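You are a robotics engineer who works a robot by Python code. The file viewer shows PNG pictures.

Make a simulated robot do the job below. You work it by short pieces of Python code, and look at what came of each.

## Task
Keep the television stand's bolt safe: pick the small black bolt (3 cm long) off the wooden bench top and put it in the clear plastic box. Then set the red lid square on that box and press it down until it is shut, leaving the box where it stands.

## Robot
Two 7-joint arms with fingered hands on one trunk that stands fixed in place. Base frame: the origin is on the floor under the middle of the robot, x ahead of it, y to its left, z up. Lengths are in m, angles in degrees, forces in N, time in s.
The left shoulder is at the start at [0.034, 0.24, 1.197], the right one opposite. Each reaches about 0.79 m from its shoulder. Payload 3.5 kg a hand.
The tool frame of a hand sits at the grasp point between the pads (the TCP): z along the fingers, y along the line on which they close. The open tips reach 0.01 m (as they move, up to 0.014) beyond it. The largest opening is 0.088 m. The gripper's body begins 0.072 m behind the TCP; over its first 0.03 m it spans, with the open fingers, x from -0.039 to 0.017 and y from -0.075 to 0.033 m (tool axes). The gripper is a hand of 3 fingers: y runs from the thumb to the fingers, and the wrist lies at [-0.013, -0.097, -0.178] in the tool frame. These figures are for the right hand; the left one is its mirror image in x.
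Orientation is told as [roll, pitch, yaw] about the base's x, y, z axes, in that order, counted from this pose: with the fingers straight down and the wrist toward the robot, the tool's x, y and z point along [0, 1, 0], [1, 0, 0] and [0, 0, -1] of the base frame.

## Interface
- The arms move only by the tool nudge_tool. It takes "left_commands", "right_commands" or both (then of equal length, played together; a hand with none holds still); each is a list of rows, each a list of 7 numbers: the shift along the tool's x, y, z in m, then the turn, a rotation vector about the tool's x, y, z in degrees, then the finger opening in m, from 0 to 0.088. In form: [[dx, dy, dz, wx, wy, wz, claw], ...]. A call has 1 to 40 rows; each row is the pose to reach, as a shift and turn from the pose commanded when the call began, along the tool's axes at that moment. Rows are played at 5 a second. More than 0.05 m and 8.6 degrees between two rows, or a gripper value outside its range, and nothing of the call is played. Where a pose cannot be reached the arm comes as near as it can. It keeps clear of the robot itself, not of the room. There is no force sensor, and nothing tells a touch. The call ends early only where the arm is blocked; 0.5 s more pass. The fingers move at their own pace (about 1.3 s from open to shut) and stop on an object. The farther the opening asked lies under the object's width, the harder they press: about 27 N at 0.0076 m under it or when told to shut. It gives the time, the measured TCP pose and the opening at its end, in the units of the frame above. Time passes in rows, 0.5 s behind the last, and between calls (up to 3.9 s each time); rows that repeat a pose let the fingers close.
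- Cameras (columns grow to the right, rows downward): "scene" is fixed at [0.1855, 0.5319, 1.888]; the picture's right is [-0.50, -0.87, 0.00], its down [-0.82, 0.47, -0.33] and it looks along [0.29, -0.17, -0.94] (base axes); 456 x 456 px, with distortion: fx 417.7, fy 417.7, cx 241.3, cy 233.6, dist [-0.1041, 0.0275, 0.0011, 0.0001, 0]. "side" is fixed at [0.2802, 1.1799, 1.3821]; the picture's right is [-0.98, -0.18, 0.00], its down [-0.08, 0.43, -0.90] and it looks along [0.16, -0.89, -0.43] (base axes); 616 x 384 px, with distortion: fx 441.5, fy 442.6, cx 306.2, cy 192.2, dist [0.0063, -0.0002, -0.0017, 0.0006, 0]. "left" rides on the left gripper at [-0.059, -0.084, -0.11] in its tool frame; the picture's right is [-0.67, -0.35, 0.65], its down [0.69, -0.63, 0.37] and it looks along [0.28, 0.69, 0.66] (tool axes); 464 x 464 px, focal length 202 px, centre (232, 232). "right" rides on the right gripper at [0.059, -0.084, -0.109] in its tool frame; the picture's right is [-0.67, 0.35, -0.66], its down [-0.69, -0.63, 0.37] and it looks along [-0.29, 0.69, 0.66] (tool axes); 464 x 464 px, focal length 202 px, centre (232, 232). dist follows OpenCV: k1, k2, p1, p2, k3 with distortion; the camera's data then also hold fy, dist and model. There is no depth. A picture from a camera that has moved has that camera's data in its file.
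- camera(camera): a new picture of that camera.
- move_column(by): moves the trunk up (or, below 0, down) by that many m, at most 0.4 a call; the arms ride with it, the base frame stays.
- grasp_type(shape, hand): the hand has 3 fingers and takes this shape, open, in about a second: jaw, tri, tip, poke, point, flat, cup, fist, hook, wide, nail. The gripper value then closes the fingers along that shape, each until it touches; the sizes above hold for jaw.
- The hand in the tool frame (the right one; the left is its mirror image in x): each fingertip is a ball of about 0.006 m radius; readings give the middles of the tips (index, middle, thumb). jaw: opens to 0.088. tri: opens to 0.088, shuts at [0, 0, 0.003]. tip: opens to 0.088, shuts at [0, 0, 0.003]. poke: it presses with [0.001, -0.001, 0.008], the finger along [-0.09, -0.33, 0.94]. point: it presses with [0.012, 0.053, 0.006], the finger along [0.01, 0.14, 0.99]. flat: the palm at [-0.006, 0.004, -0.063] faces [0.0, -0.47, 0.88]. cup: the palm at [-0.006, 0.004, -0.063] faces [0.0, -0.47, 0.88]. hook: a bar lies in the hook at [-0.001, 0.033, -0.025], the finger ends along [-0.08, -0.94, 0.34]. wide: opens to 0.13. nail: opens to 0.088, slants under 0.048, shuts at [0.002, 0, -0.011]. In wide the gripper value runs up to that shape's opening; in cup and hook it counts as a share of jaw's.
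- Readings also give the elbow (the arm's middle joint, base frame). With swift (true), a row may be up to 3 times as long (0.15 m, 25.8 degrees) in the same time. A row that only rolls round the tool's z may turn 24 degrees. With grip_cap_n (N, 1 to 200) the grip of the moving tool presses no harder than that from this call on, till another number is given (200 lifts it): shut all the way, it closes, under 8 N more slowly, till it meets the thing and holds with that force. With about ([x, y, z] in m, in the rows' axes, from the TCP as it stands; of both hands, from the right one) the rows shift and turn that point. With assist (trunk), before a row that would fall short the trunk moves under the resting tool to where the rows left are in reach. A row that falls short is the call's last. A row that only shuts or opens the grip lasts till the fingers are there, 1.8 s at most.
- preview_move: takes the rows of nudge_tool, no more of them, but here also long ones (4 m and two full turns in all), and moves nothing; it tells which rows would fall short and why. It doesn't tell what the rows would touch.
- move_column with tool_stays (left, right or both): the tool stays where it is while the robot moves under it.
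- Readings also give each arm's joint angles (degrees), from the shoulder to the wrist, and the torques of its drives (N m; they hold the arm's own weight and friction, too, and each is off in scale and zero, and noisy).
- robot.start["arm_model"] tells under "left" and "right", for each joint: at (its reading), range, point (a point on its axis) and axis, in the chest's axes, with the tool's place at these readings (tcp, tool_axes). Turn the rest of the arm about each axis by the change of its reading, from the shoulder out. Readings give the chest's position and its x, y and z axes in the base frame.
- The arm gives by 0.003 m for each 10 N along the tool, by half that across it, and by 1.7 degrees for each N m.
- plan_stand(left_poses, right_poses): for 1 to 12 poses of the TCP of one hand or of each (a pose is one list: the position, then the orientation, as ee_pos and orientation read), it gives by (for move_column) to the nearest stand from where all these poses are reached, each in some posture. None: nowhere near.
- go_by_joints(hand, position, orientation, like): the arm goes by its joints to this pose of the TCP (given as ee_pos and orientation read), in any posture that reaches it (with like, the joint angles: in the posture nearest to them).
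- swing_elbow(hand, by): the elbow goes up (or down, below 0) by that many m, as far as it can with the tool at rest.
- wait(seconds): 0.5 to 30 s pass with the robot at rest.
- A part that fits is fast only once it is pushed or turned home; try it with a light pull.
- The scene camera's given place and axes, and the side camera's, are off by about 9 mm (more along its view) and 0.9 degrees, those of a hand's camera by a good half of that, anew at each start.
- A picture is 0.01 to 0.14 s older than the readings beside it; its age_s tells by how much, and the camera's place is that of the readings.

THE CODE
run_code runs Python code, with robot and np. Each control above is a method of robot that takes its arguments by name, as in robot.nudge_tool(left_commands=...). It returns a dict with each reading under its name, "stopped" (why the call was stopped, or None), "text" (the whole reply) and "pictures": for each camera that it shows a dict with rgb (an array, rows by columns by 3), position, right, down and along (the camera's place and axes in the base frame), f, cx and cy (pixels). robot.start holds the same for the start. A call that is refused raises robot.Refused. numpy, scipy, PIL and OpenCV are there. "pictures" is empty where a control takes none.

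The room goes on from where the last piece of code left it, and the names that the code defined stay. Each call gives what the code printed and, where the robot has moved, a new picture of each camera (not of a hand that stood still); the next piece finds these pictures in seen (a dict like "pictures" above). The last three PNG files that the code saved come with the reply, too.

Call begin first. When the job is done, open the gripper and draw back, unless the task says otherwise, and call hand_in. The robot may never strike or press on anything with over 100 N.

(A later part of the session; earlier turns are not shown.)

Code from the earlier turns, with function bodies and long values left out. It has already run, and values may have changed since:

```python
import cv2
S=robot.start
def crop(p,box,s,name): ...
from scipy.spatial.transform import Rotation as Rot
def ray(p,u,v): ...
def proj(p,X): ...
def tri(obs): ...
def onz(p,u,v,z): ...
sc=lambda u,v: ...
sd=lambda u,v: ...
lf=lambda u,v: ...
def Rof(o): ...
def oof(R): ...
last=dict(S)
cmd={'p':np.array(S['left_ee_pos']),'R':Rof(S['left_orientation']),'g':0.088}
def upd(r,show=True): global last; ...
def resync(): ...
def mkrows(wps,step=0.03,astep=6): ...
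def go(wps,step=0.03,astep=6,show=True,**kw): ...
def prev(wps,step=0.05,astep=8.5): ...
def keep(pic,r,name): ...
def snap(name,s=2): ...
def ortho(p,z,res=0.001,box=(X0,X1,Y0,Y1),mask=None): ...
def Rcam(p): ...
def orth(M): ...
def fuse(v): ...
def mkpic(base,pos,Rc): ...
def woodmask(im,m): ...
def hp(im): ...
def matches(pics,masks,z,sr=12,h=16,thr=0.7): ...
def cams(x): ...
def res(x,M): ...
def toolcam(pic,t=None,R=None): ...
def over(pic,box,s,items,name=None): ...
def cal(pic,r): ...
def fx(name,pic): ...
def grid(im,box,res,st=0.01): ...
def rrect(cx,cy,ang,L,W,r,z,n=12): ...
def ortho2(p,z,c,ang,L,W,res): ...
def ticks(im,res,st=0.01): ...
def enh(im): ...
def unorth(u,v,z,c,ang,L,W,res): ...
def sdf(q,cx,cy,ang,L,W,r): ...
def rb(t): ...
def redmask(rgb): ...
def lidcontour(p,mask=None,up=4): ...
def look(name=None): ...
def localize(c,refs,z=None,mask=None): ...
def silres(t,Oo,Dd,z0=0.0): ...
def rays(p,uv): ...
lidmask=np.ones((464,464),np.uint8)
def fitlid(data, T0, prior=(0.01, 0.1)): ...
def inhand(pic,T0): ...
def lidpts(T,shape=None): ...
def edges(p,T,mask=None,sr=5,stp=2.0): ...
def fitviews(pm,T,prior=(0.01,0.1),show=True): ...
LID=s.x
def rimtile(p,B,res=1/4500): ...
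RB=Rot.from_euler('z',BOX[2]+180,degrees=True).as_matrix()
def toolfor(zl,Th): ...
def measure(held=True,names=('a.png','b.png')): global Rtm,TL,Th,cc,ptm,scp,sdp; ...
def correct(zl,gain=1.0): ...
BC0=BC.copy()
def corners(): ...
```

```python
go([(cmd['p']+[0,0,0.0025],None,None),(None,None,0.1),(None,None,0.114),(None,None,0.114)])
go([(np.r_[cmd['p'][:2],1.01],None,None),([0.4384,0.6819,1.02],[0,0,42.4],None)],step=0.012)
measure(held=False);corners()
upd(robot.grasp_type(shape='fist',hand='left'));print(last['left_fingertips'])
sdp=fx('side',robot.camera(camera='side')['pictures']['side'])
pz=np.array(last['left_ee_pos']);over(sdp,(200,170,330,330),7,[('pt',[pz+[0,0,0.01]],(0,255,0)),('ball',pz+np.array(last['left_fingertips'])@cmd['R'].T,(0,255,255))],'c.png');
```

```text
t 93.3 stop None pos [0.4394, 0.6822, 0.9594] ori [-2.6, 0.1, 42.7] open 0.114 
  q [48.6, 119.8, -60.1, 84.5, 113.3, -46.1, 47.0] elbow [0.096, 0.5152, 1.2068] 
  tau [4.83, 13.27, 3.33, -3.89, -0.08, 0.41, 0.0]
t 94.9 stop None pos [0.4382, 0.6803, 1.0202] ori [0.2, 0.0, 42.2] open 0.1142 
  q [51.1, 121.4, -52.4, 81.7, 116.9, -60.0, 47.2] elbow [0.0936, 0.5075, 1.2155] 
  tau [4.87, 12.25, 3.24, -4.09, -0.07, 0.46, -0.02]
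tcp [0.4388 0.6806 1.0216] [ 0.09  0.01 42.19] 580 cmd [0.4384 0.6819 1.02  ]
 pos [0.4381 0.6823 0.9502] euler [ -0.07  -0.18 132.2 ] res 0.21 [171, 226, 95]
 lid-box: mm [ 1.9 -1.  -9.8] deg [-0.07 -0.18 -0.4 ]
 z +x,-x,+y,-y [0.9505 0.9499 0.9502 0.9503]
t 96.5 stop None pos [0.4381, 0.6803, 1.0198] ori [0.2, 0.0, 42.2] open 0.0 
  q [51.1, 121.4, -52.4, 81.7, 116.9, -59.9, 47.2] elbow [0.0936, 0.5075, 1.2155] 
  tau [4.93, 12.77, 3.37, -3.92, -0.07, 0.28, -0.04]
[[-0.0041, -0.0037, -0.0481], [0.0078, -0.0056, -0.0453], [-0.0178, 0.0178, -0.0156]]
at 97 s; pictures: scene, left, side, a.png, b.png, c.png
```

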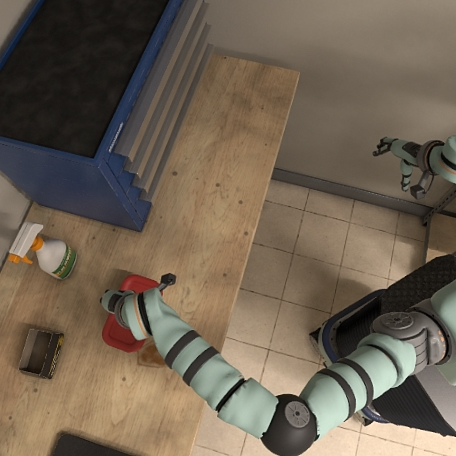

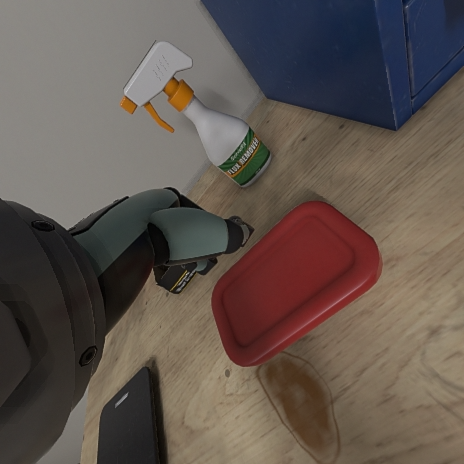

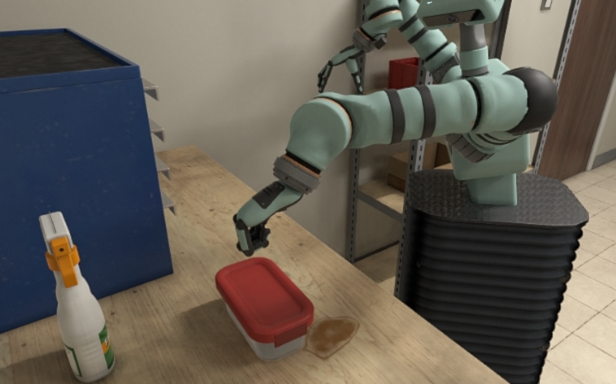

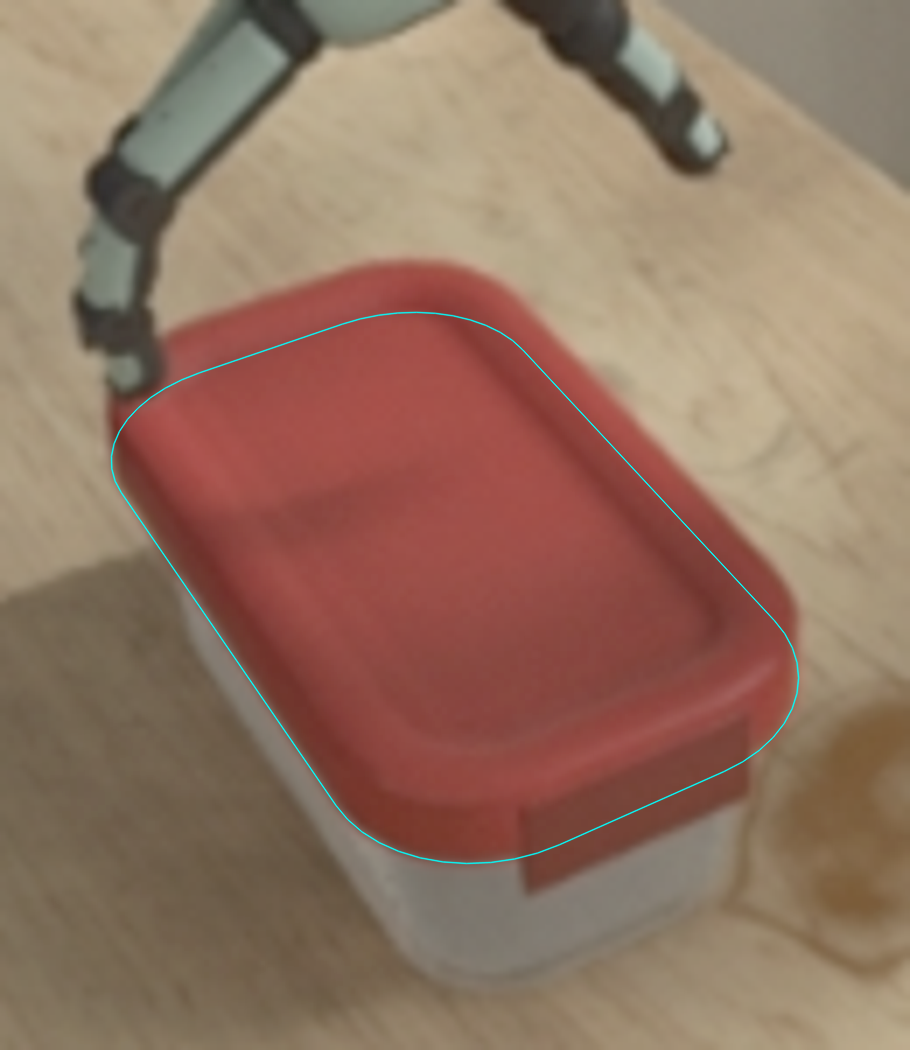

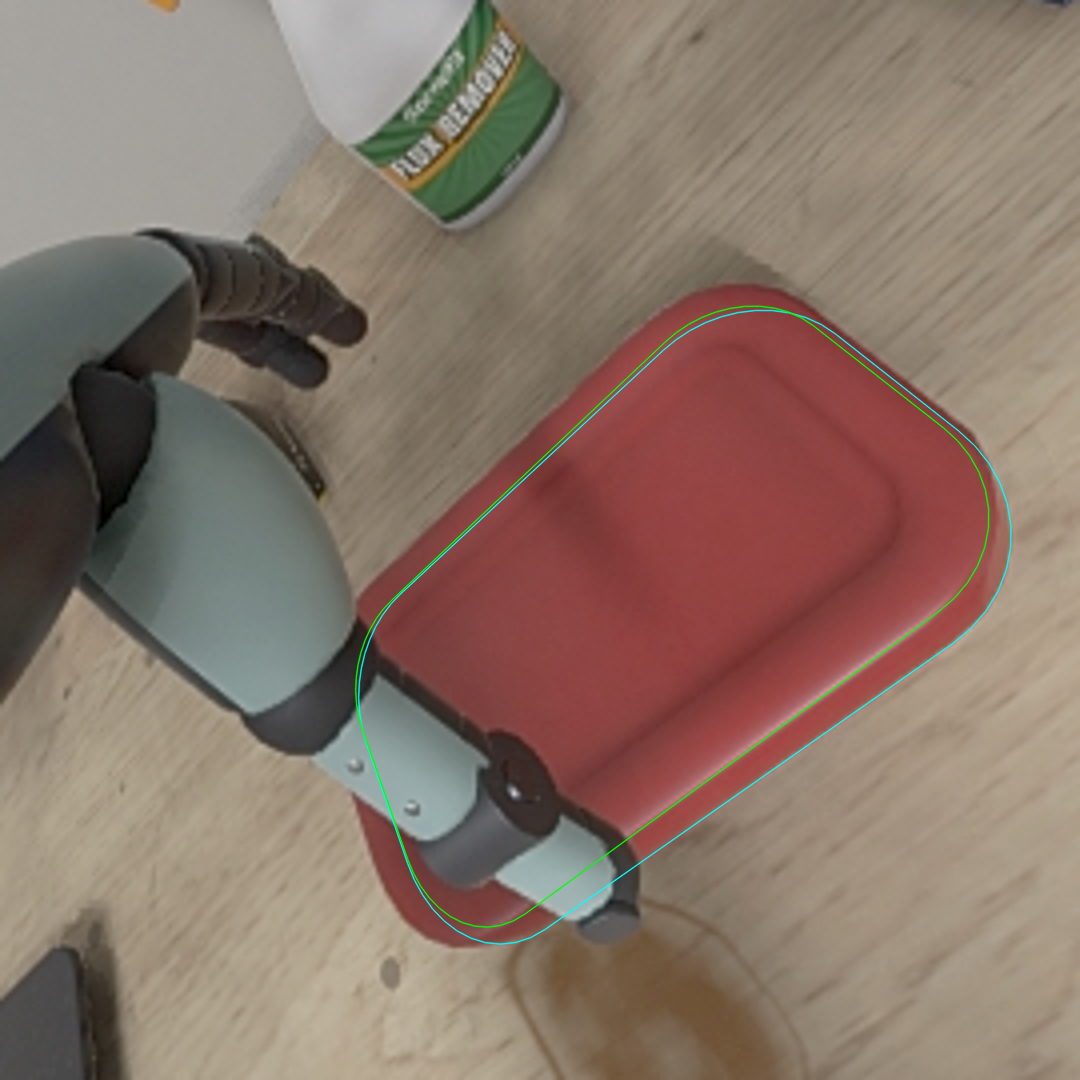

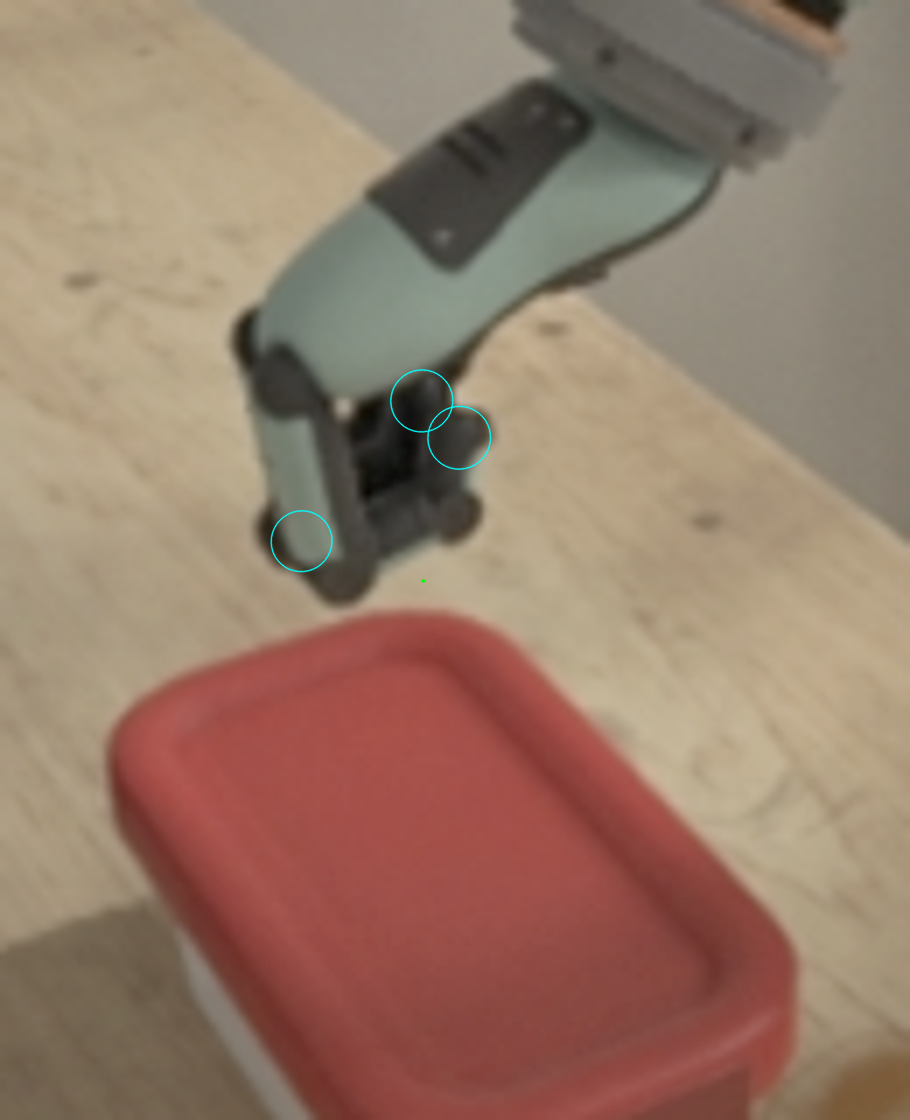

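```python
cmd['g']=0.0
Rp=Rof([0,0,42.3]);LC=TL[0].copy();TL0=TL
fistmask=np.ones((464,464),np.uint8)
cv2.fillPoly(fistmask,[np.array([(0,190),(130,180),(185,180),(225,208),(250,208),(262,235),(245,256),(222,262),(215,280),(180,300),(150,295),(112,335),(95,385),(45,464),(0,464)])],0)
lidmask_wide=lidmask;lidmask=fistmask
def over_lid(u,z): 
    q=LC+RB@[u,0,0]-Rp@np.array([-0.003,0.019,0]);q[2]=z;return q
go([(over_lid(0,0.99),Rp,None),(over_lid(0,0.962),None,None)],step=0.01)
measure(held=False);corners()
for z in (0.956,0.952,0.948,0.945):
    r=go([(over_lid(0,z),None,None)]*2,step=0.002);print(last['left_fingertips'])
    measure(held=False);corners();F_=(ptm[2]-z-0.002)/0.0003;print(' force about',round(F_))
    if r['stopped'] or F_>35:break
```

```text
t 98.4 stop None pos [0.4223, 0.671, 0.9641] ori [0.2, 0.1, 42.2] open 0.0 
  q [50.4, 123.7, -62.4, 90.4, 110.0, -46.1, 50.2] elbow [0.083, 0.5076, 1.2191] 
  tau [3.83, 13.3, 3.26, -3.79, -0.11, 0.27, -0.01]
tcp [0.4221 0.6722 0.9643] [ 0.06  0.05 42.16] 539 cmd [0.422  0.6717 0.962 ]
 pos [0.4382 0.6823 0.9502] euler [  0.04  -0.23 132.19] res 0.18 [218, 196, 137]
 lid-box: mm [ 1.9 -1.  -9.8] deg [ 0.04 -0.23 -0.41]
 z +x,-x,+y,-y [0.9505 0.9499 0.9502 0.9502]
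t 99.3 stop None pos [0.4213, 0.6723, 0.9582] ori [0.2, 0.1, 42.2] open 0.0 
  q [50.0, 123.4, -62.9, 90.6, 109.2, -45.1, 50.5] elbow [0.0844, 0.5052, 1.219] 
  tau [4.33, 12.37, 3.46, -4.14, -0.09, 0.26, 0.02]
[[-0.0043, -0.0057, -0.0479], [0.0082, -0.0056, -0.0477], [-0.0169, 0.0142, -0.0157]]
tcp [0.4218 0.6721 0.9587] [ 0.08  0.05 42.19] 530 cmd [0.422  0.6717 0.956 ]
 pos [0.4382 0.6823 0.9502] euler [  0.01  -0.22 132.21] res 0.19 [221, 189, 145]
 lid-box: mm [ 1.9 -1.  -9.8] deg [ 0.01 -0.22 -0.39]
 z +x,-x,+y,-y [0.9505 0.9499 0.9502 0.9502]
 force about 2
t 100.1 stop None pos [0.4216, 0.6705, 0.9544] ori [0.2, 0.0, 42.2] open 0.0 
  q [49.6, 123.3, -63.1, 91.1, 108.2, -44.3, 51.2] elbow [0.085, 0.5068, 1.2202] 
  tau [3.87, 12.63, 2.83, -3.79, -0.08, 0.29, 0.02]
[[-0.0043, -0.0057, -0.0479], [0.0082, -0.0056, -0.0477], [-0.0169, 0.0142, -0.0157]]
tcp [0.422  0.6707 0.9545] [ 0.06 -0.   42.16] 517 cmd [0.422  0.6717 0.952 ]
 pos [0.4381 0.6823 0.9502] euler [  0.06  -0.2  132.17] res 0.18 [224, 186, 141]
 lid-box: mm [ 1.9 -1.  -9.8] deg [ 0.06 -0.2  -0.42]
 z +x,-x,+y,-y [0.9505 0.9499 0.9502 0.9501]
 force about 2
t 101.1 stop None pos [0.4216, 0.672, 0.9516] ori [0.0, -0.2, 42.0] open 0.0 
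  q [49.5, 123.0, -63.5, 90.8, 107.9, -43.4, 50.9] elbow [0.085, 0.5109, 1.2189] 
  tau [2.89, 10.61, 1.59, -3.44, -0.23, -0.22, -0.08]
[[-0.0043, -0.0057, -0.0479], [0.0082, -0.0056, -0.0477], [-0.016, 0.0155, -0.018]]
tcp [0.4219 0.6713 0.9523] [-0.03 -0.24 42.14] 512 cmd [0.422  0.6717 0.948 ]
 pos [0.4384 0.6832 0.9501] euler [  0.03  -0.19 132.22] res 0.2 [226, 178, 147]
 lid-box: mm [ 2.4 -1.8 -9.9] deg [ 0.02 -0.19 -0.38]
 z +x,-x,+y,-y [0.9504 0.9499 0.9502 0.9501]
 force about 8
t 102.2 stop None pos [0.4228, 0.6706, 0.9521] ori [-0.2, -0.4, 42.2] open 0.0 
  q [49.3, 122.8, -63.4, 90.8, 107.5, -43.0, 51.3] elbow [0.0868, 0.5065, 1.2172] 
  tau [1.33, 7.53, 0.5, -1.88, 0.04, -0.3, -0.14]
[[-0.0034, -0.0044, -0.0486], [0.0082, -0.0056, -0.0477], [-0.016, 0.0155, -0.018]]
tcp [0.4224 0.6705 0.9526] [-0.2  -0.55 42.19] 513 cmd [0.422  0.6717 0.945 ]
 pos [0.4385 0.6833 0.9501] euler [  0.04  -0.17 132.23] res 0.19 [226, 173, 149]
 lid-box: mm [ 2.4 -1.9 -9.9] deg [ 0.04 -0.17 -0.36]
 z +x,-x,+y,-y [0.9504 0.9499 0.9502 0.9501]
 force about 19
at 102 s; pictures: scene, left, side, a.png, b.png
```

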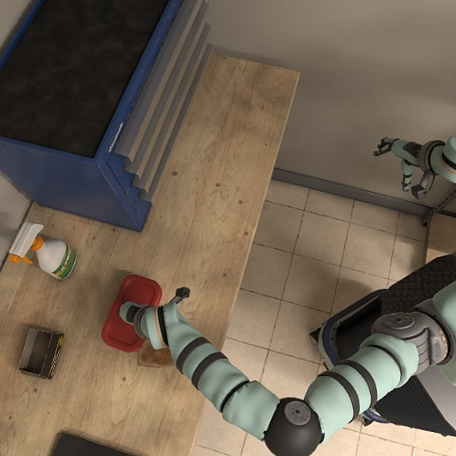

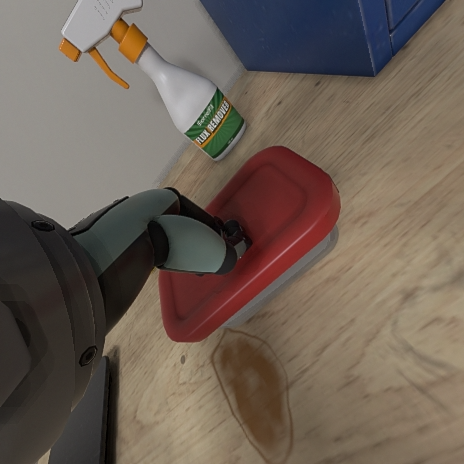

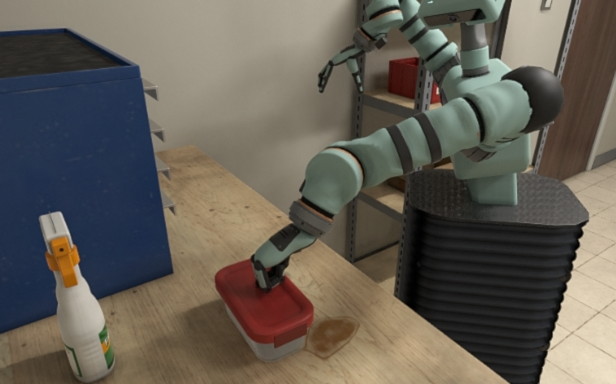

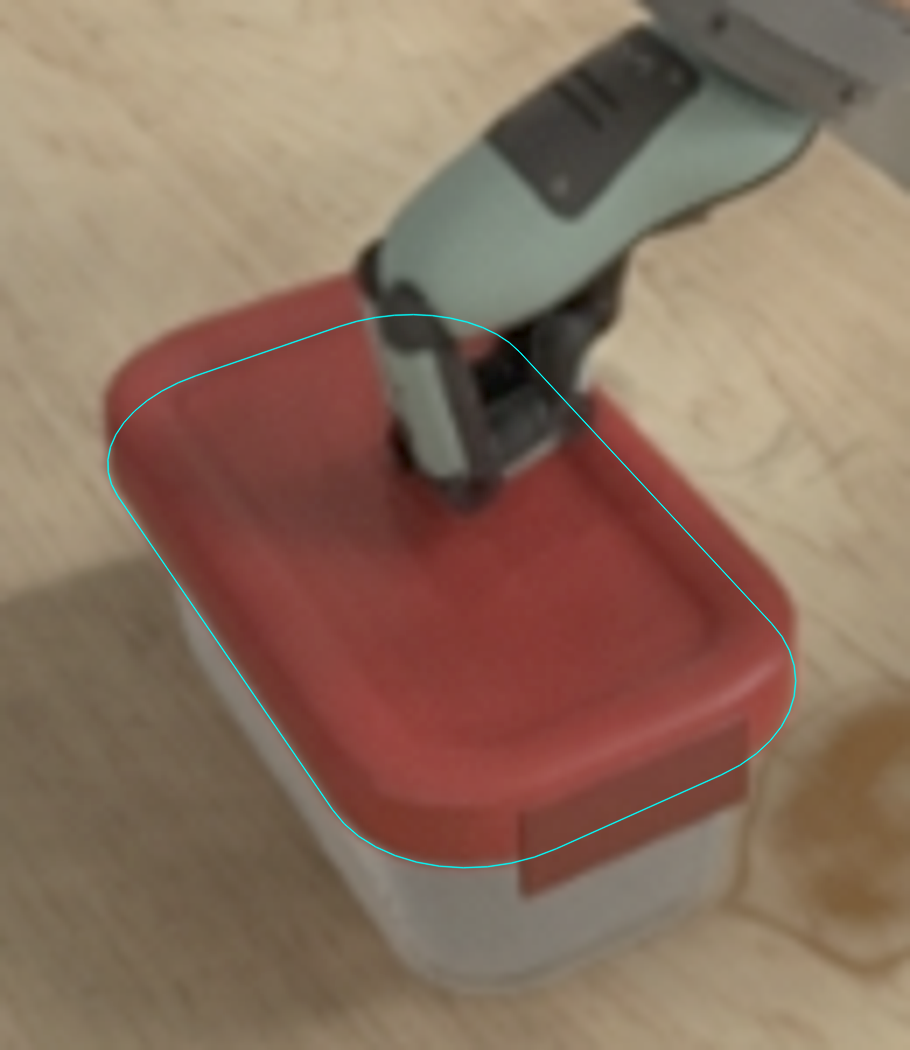

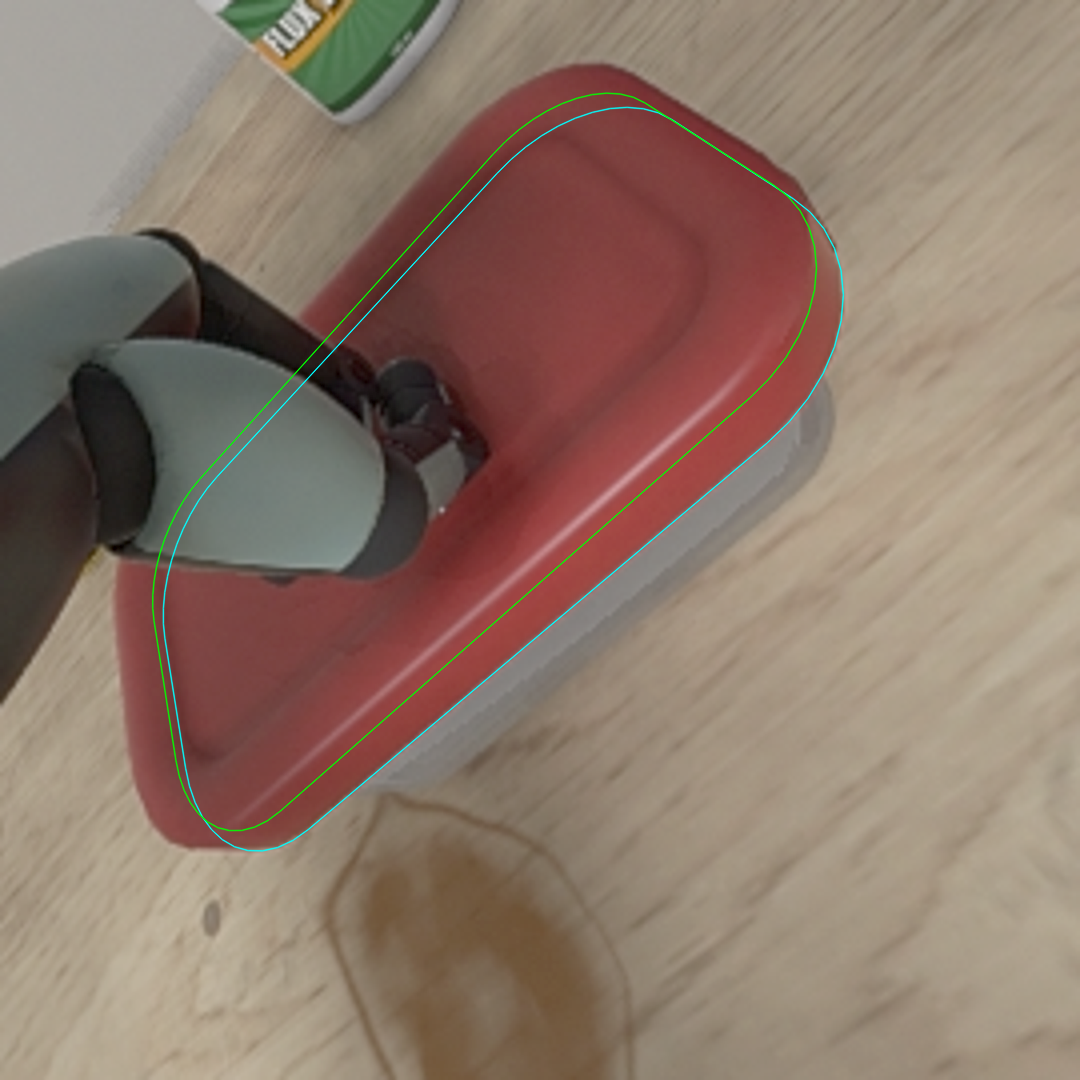

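```python
for z in (0.9415,0.938):
    r=go([(over_lid(0,z),None,None)]*4,step=0.002);print(last['left_fingertips'])
    measure(held=False);corners();F_=(ptm[2]-z-0.002)/0.0003;print(' force about',round(F_))
    if r['stopped'] or F_>38:break
```

```text
t 103.3 stop None pos [0.4222, 0.6719, 0.9508] ori [-0.4, -0.7, 42.3] open 0.0 
  q [49.2, 122.9, -63.7, 91.1, 107.1, -42.3, 51.5] elbow [0.0873, 0.51, 1.2194] 
  tau [0.37, 4.45, -0.57, 0.28, 0.5, -0.69, -0.33]
[[-0.0034, -0.0044, -0.0486], [0.0082, -0.0056, -0.0477], [-0.0159, 0.017, -0.0184]]
tcp [0.4218 0.6701 0.9521] [-0.35 -0.82 42.23] 508 cmd [0.422  0.6717 0.9415]
 pos [0.4386 0.6832 0.9501] euler [  0.03  -0.18 132.26] res 0.19 [225, 172, 146]
 lid-box: mm [ 2.3 -1.9 -9.9] deg [ 0.03 -0.18 -0.33]
 z +x,-x,+y,-y [0.9504 0.9499 0.9502 0.9501]
 force about 29
t 104.6 stop None pos [0.4223, 0.6721, 0.9506] ori [-0.4, -1.0, 42.3] open 0.0 
  q [49.1, 122.8, -63.8, 90.9, 106.7, -41.7, 51.5] elbow [0.0885, 0.5067, 1.2142] 
  tau [-1.33, 1.93, -1.88, 1.86, 0.56, -1.29, -0.42]
[[-0.0034, -0.0044, -0.0486], [0.0082, -0.0056, -0.0477], [-0.0159, 0.017, -0.0184]]
tcp [0.4219 0.6703 0.9519] [-0.45 -1.11 42.25] 506 cmd [0.422  0.6717 0.938 ]
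 pos [0.4385 0.6832 0.9501] euler [  0.03  -0.18 132.25] res 0.2 [225, 180, 149]
 lid-box: mm [ 2.3 -1.9 -9.9] deg [ 0.03 -0.18 -0.35]
 z +x,-x,+y,-y [0.9504 0.9499 0.9502 0.9501]
 force about 40
at 105 s; pictures: scene, side, a.png, b.png
```

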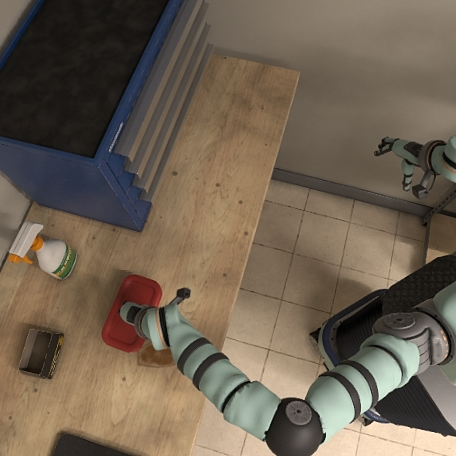

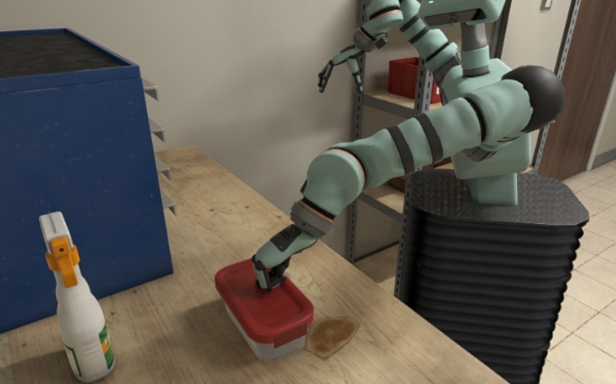

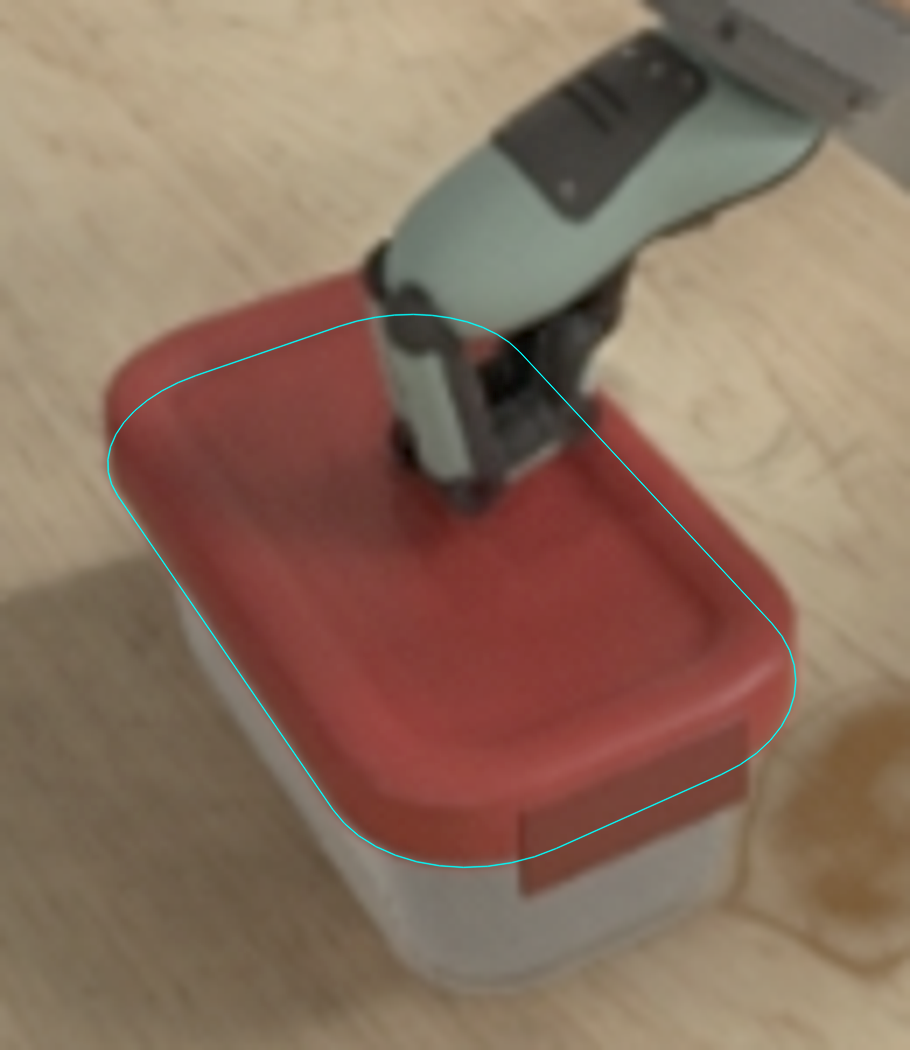

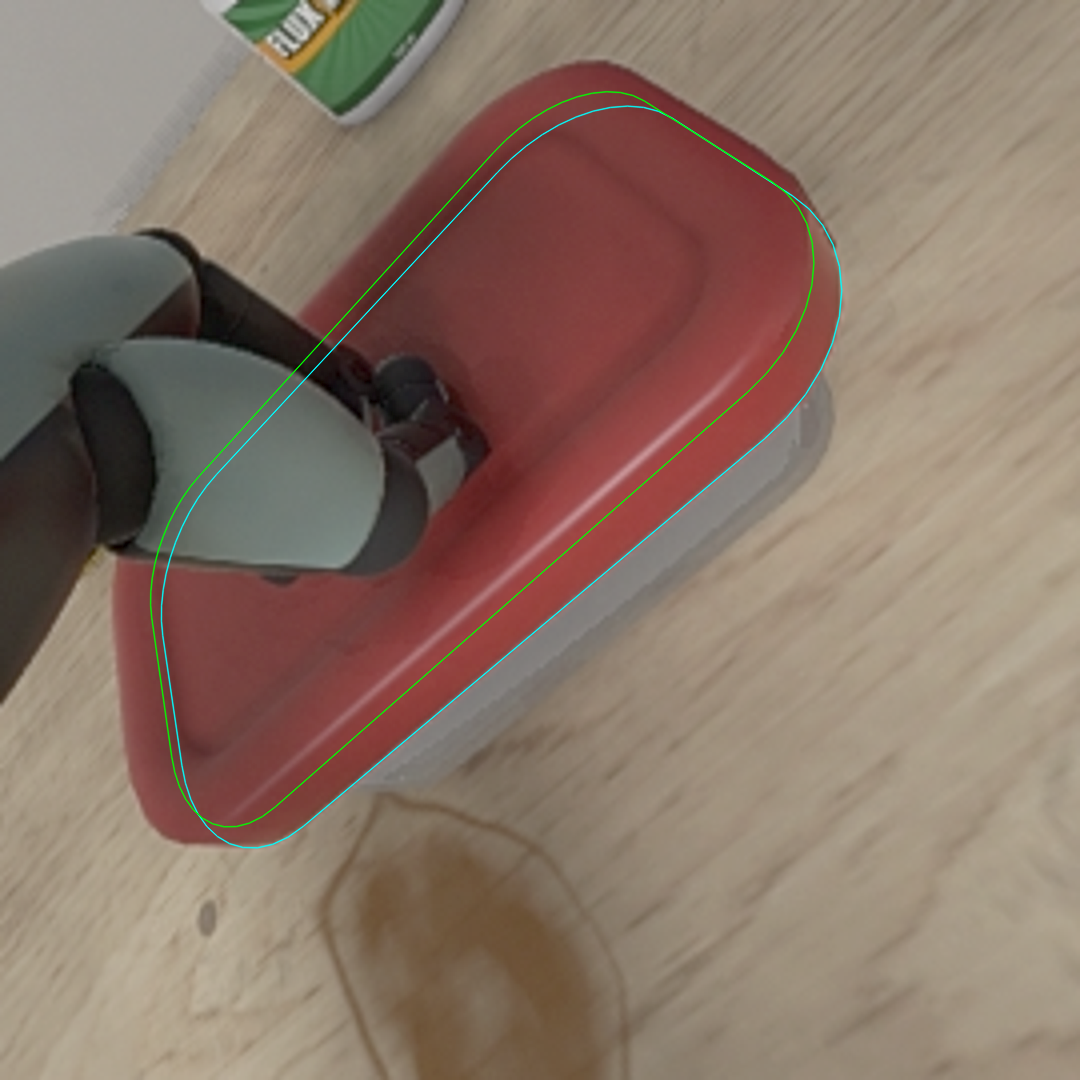

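```python
am=S['arm_model']['left']
def jac(r):
    dq=np.radians(np.array(r['left_joint angles'])-am['at']);Rr=np.eye(3);t=np.zeros(3);A=[];Pn=[]
    for a,p,d in zip(np.array(am['axis']),np.array(am['point']),dq):
        A.append(Rr@a);Pn.append(Rr@p+t);Q=Rot.from_rotvec(a*d).as_matrix();t=t+Rr@(p-Q@p);Rr=Rr@Q
    tcp=Rr@np.array(am['tcp'])+t;C=np.array(r['chest axes']).T;cp=np.array(r['chest position'])
    tw=C@tcp+cp;ct=tw+cmd['R']@[0,0.02,-0.01]
    return np.array([np.cross(C@a,ct-(C@p+cp)) for a,p in zip(A,Pn)]),tw
J,tw=jac(last);print(tw,J[:,2])
tau0=np.array([4.0,12.7,3.2,-3.9,-0.09,0.27,0.01]);d=np.array(last['left_joint torques'])-tau0
print('F',np.linalg.lstsq(J,d,rcond=None)[0],d/J[:,2])
```

```text
[0.4196 0.6692 0.9553] [ 0.3125  0.434   0.3446 -0.2199 -0.0347  0.0769  0.0079]
F [  3.8052  -2.7107 -20.7153] [-17.0556 -24.8171 -14.7427 -26.1958 -18.7286 -20.2909 -54.308 ]
at 105 s; pictures: none, as the robot has not moved
```

```python
for z in (0.935,0.932):
    r=go([(over_lid(0,z),None,None)]*4,step=0.002)
    measure(held=False);corners();J,_=jac(last);d=np.array(last['left_joint torques'])-tau0
    print(' force by give',round((ptm[2]-z-0.002)/0.0003),'by torques',np.linalg.lstsq(J,d,rcond=None)[0])
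    if r['stopped']:break
if r['stopped']: resync()
go([(over_lid(0,0.957),None,None)],step=0.004)
go([(over_lid(0,1.02),None,None)],step=0.015)
measure(held=False);corners()
```

```text
t 105.9 stop None pos [0.4227, 0.6698, 0.9509] ori [-0.6, -1.3, 42.5] open 0.0 
  q [49.0, 122.7, -63.7, 91.0, 106.3, -41.5, 52.0] elbow [0.0851, 0.5093, 1.2168] 
  tau [-1.99, -1.98, -2.55, 3.7, 1.07, -1.51, -0.52]
tcp [0.4223 0.67   0.9518] [-0.55 -1.31 42.34] 505 cmd [0.422  0.6717 0.935 ]
 pos [0.4386 0.6831 0.9501] euler [  0.03  -0.17 132.22] res 0.19 [225, 172, 149]
 lid-box: mm [ 2.2 -1.9 -9.9] deg [ 0.02 -0.17 -0.37]
 z +x,-x,+y,-y [0.9504 0.9499 0.9502 0.9501]
 force by give 49 by torques [  7.5949  -3.8921 -26.7493]
t 107.0 stop None pos [0.4227, 0.67, 0.9506] ori [-0.7, -1.4, 42.5] open 0.0 
  q [48.9, 122.5, -63.8, 90.8, 106.3, -41.2, 51.9] elbow [0.0851, 0.5093, 1.2168] 
  tau [-3.22, -4.46, -3.36, 5.5, 1.34, -1.81, -0.66]
tcp [0.4224 0.6703 0.9515] [-0.73 -1.43 42.4 ] 498 cmd [0.422  0.6717 0.932 ]
 pos [0.4386 0.6831 0.9501] euler [  0.01  -0.18 132.24] res 0.19 [226, 180, 145]
 lid-box: mm [ 2.2 -1.8 -9.9] deg [ 0.01 -0.18 -0.36]
 z +x,-x,+y,-y [0.9504 0.9499 0.9501 0.9501]
 force by give 58 by torques [  7.6829  -6.1272 -30.8465]
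t 108.9 stop None pos [0.4232, 0.6712, 0.9613] ori [-0.1, -0.1, 42.4] open 0.0 
  q [49.7, 123.6, -62.2, 90.7, 109.4, -45.4, 50.8] elbow [0.0818, 0.5044, 1.218] 
  tau [3.24, 10.25, 2.19, -2.61, 0.17, -0.16, -0.13]
t 111.0 stop None pos [0.4226, 0.6707, 1.0209] ori [0.1, 0.0, 42.3] open 0.0 
  q [52.2, 125.9, -56.3, 87.3, 117.4, -56.5, 47.7] elbow [0.0749, 0.5024, 1.2293] 
  tau [3.79, 11.73, 3.28, -4.12, -0.1, 0.37, 0.03]
tcp [0.4218 0.6706 1.0214] [ 0.09  0.04 42.16] 620 cmd [0.422  0.6717 1.02  ]
 pos [0.433  0.6764 0.9502] euler [ -0.3   -0.14 131.34] res 0.21 [186, 223, 95]
 lid-box: mm [ 1.   6.8 -9.8] deg [-0.3  -0.13 -1.26]
 z +x,-x,+y,-y [0.9504 0.95   0.9499 0.9504]
at 111 s; pictures: scene, left, side, a.png, b.png
```

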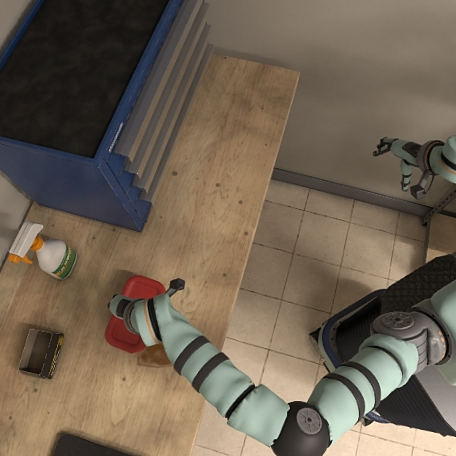

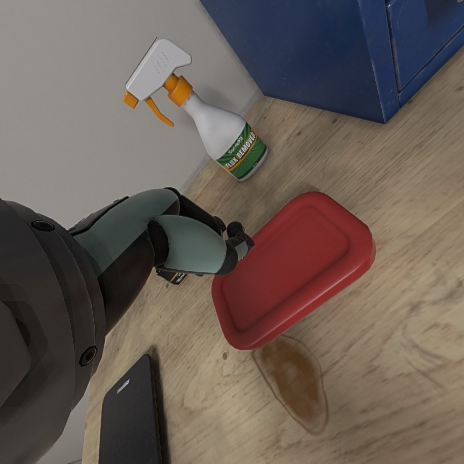

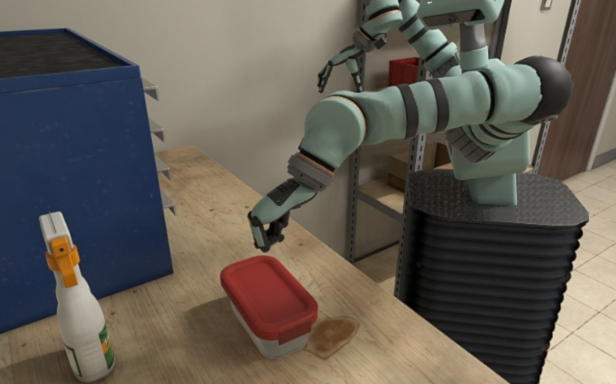

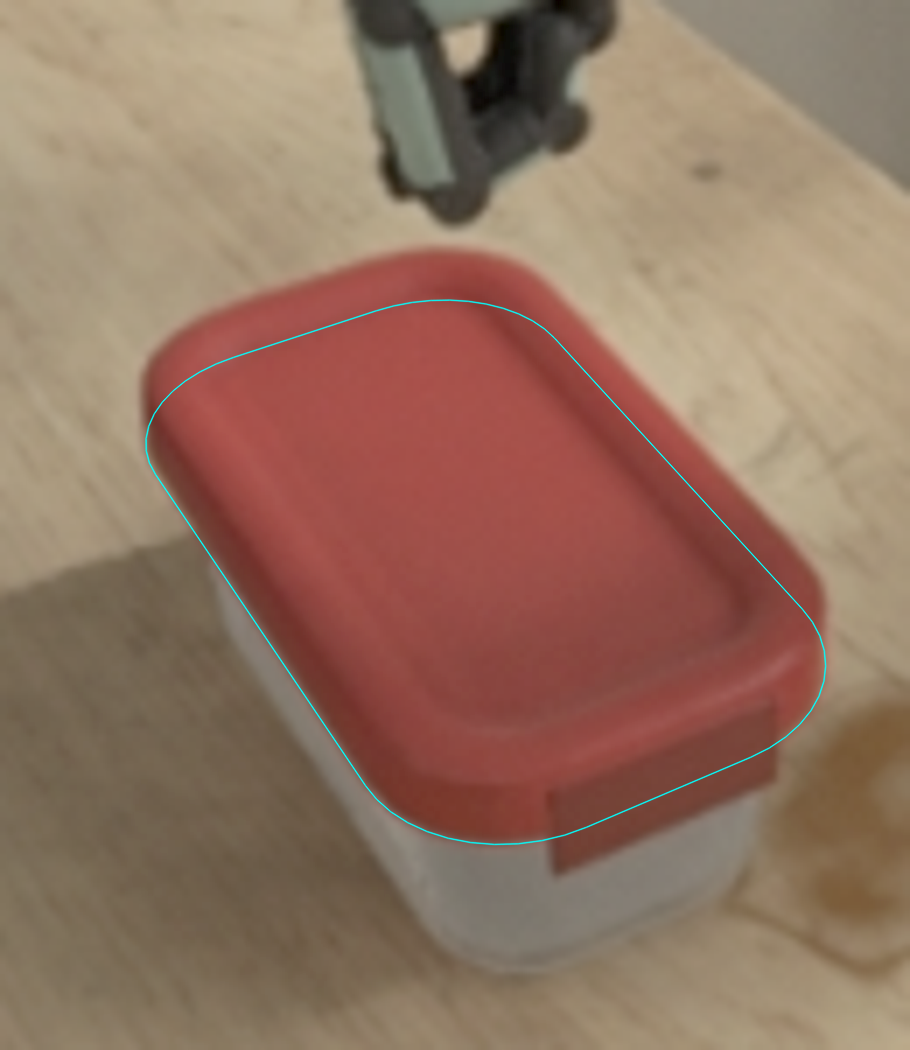

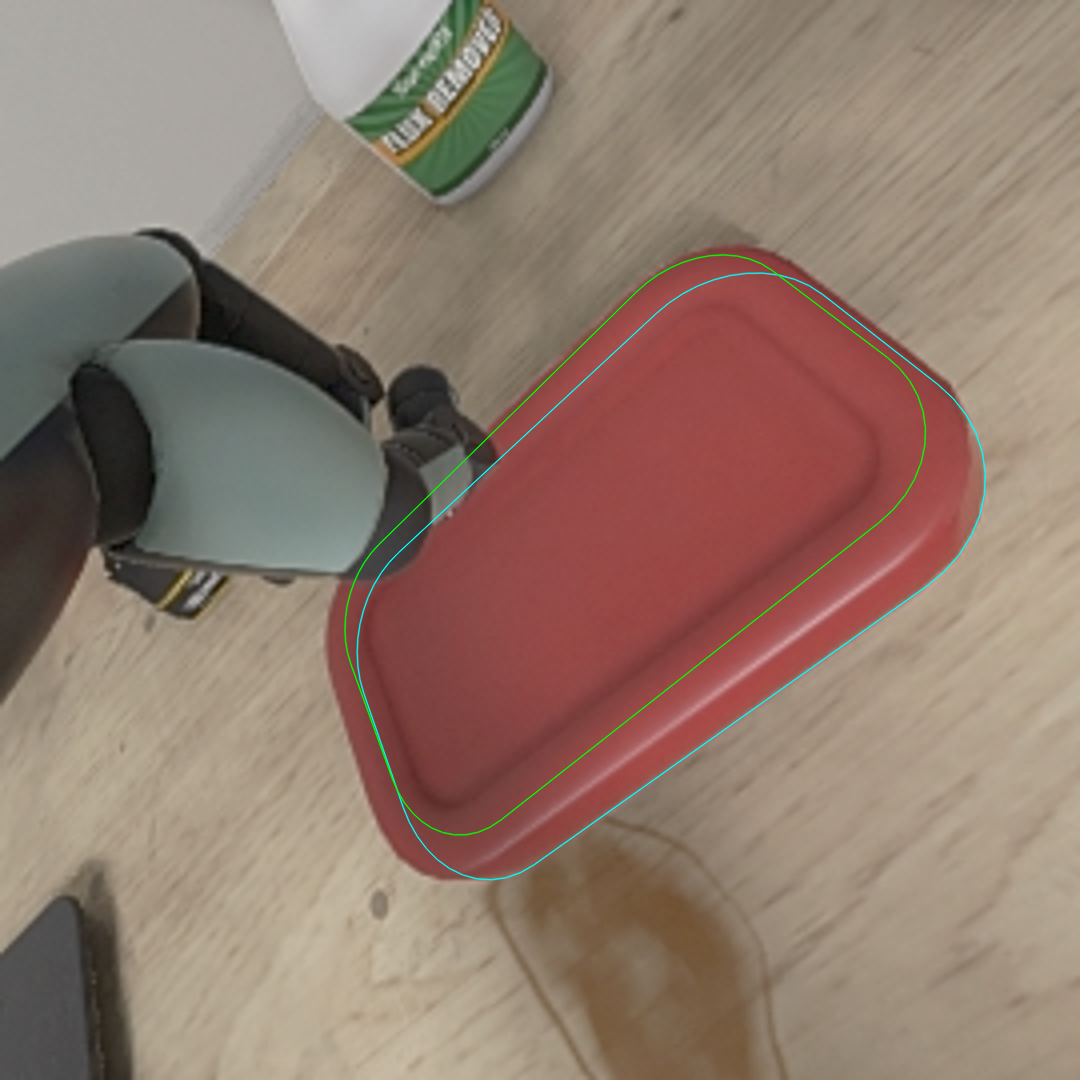

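```python
print(last['left_fingertips'])
upd(robot.grasp_type(shape='wide',hand='left'));cmd['g']=0.13;lidmask=lidmask_wide
LC=TL[0].copy();yawL=Rot.from_matrix(TL[1]).as_euler('xyz',degrees=True)[2];Rg=Rof([0,0,yawL-90+0.15])
tg=LC-Rg@np.array([0.0012,0,0])+[0,0.0008,0]
go([([tg[0],tg[1],1.0],Rg,0.114),([tg[0],tg[1],0.972],None,None)],step=0.01)
measure(held=False)
tips=ptm+np.array(last['left_fingertips'])@Rtm.T;print(tips,sdf(tips,*TL[0][:2],yawL,*LID[3:6])-0.006)
```

```text
[[-0.0048, -0.0039, -0.0481], [0.0082, -0.0056, -0.0477], [-0.0159, 0.0142, -0.0161]]
t 111.9 stop None pos [0.4227, 0.6707, 1.0207] ori [0.1, 0.1, 42.3] open 0.107 
  q [52.2, 125.9, -56.3, 87.3, 117.4, -56.5, 47.7] elbow [0.0749, 0.5024, 1.2293] 
  tau [4.06, 12.4, 3.14, -3.96, -0.17, 0.41, 0.01]
t 113.9 stop None pos [0.434, 0.6754, 0.9722] ori [0.1, 0.0, 41.3] open 0.1127 
  q [49.5, 121.8, -59.0, 87.2, 111.5, -48.8, 48.3] elbow [0.0901, 0.5087, 1.2127] 
  tau [4.74, 13.34, 3.37, -3.79, -0.15, 0.33, 0.02]
tcp [0.4339 0.6754 0.9728] [ 0.21 -0.14 41.3 ] 458 cmd [0.4338 0.6763 0.972 ]
 pos [0.433  0.6764 0.9502] euler [ -0.33  -0.11 131.47] res 0.19 [207, 171, 101]
 lid-box: mm [ 1.1  6.7 -9.8] deg [-0.33 -0.11 -1.12]
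[[0.4836 0.7132 0.9787]
 [0.4759 0.7242 0.9766]
 [0.3872 0.6335 0.9786]] [0.0074 0.0089 0.0079]
at 114 s; pictures: scene, left, side, a.png, b.png
```

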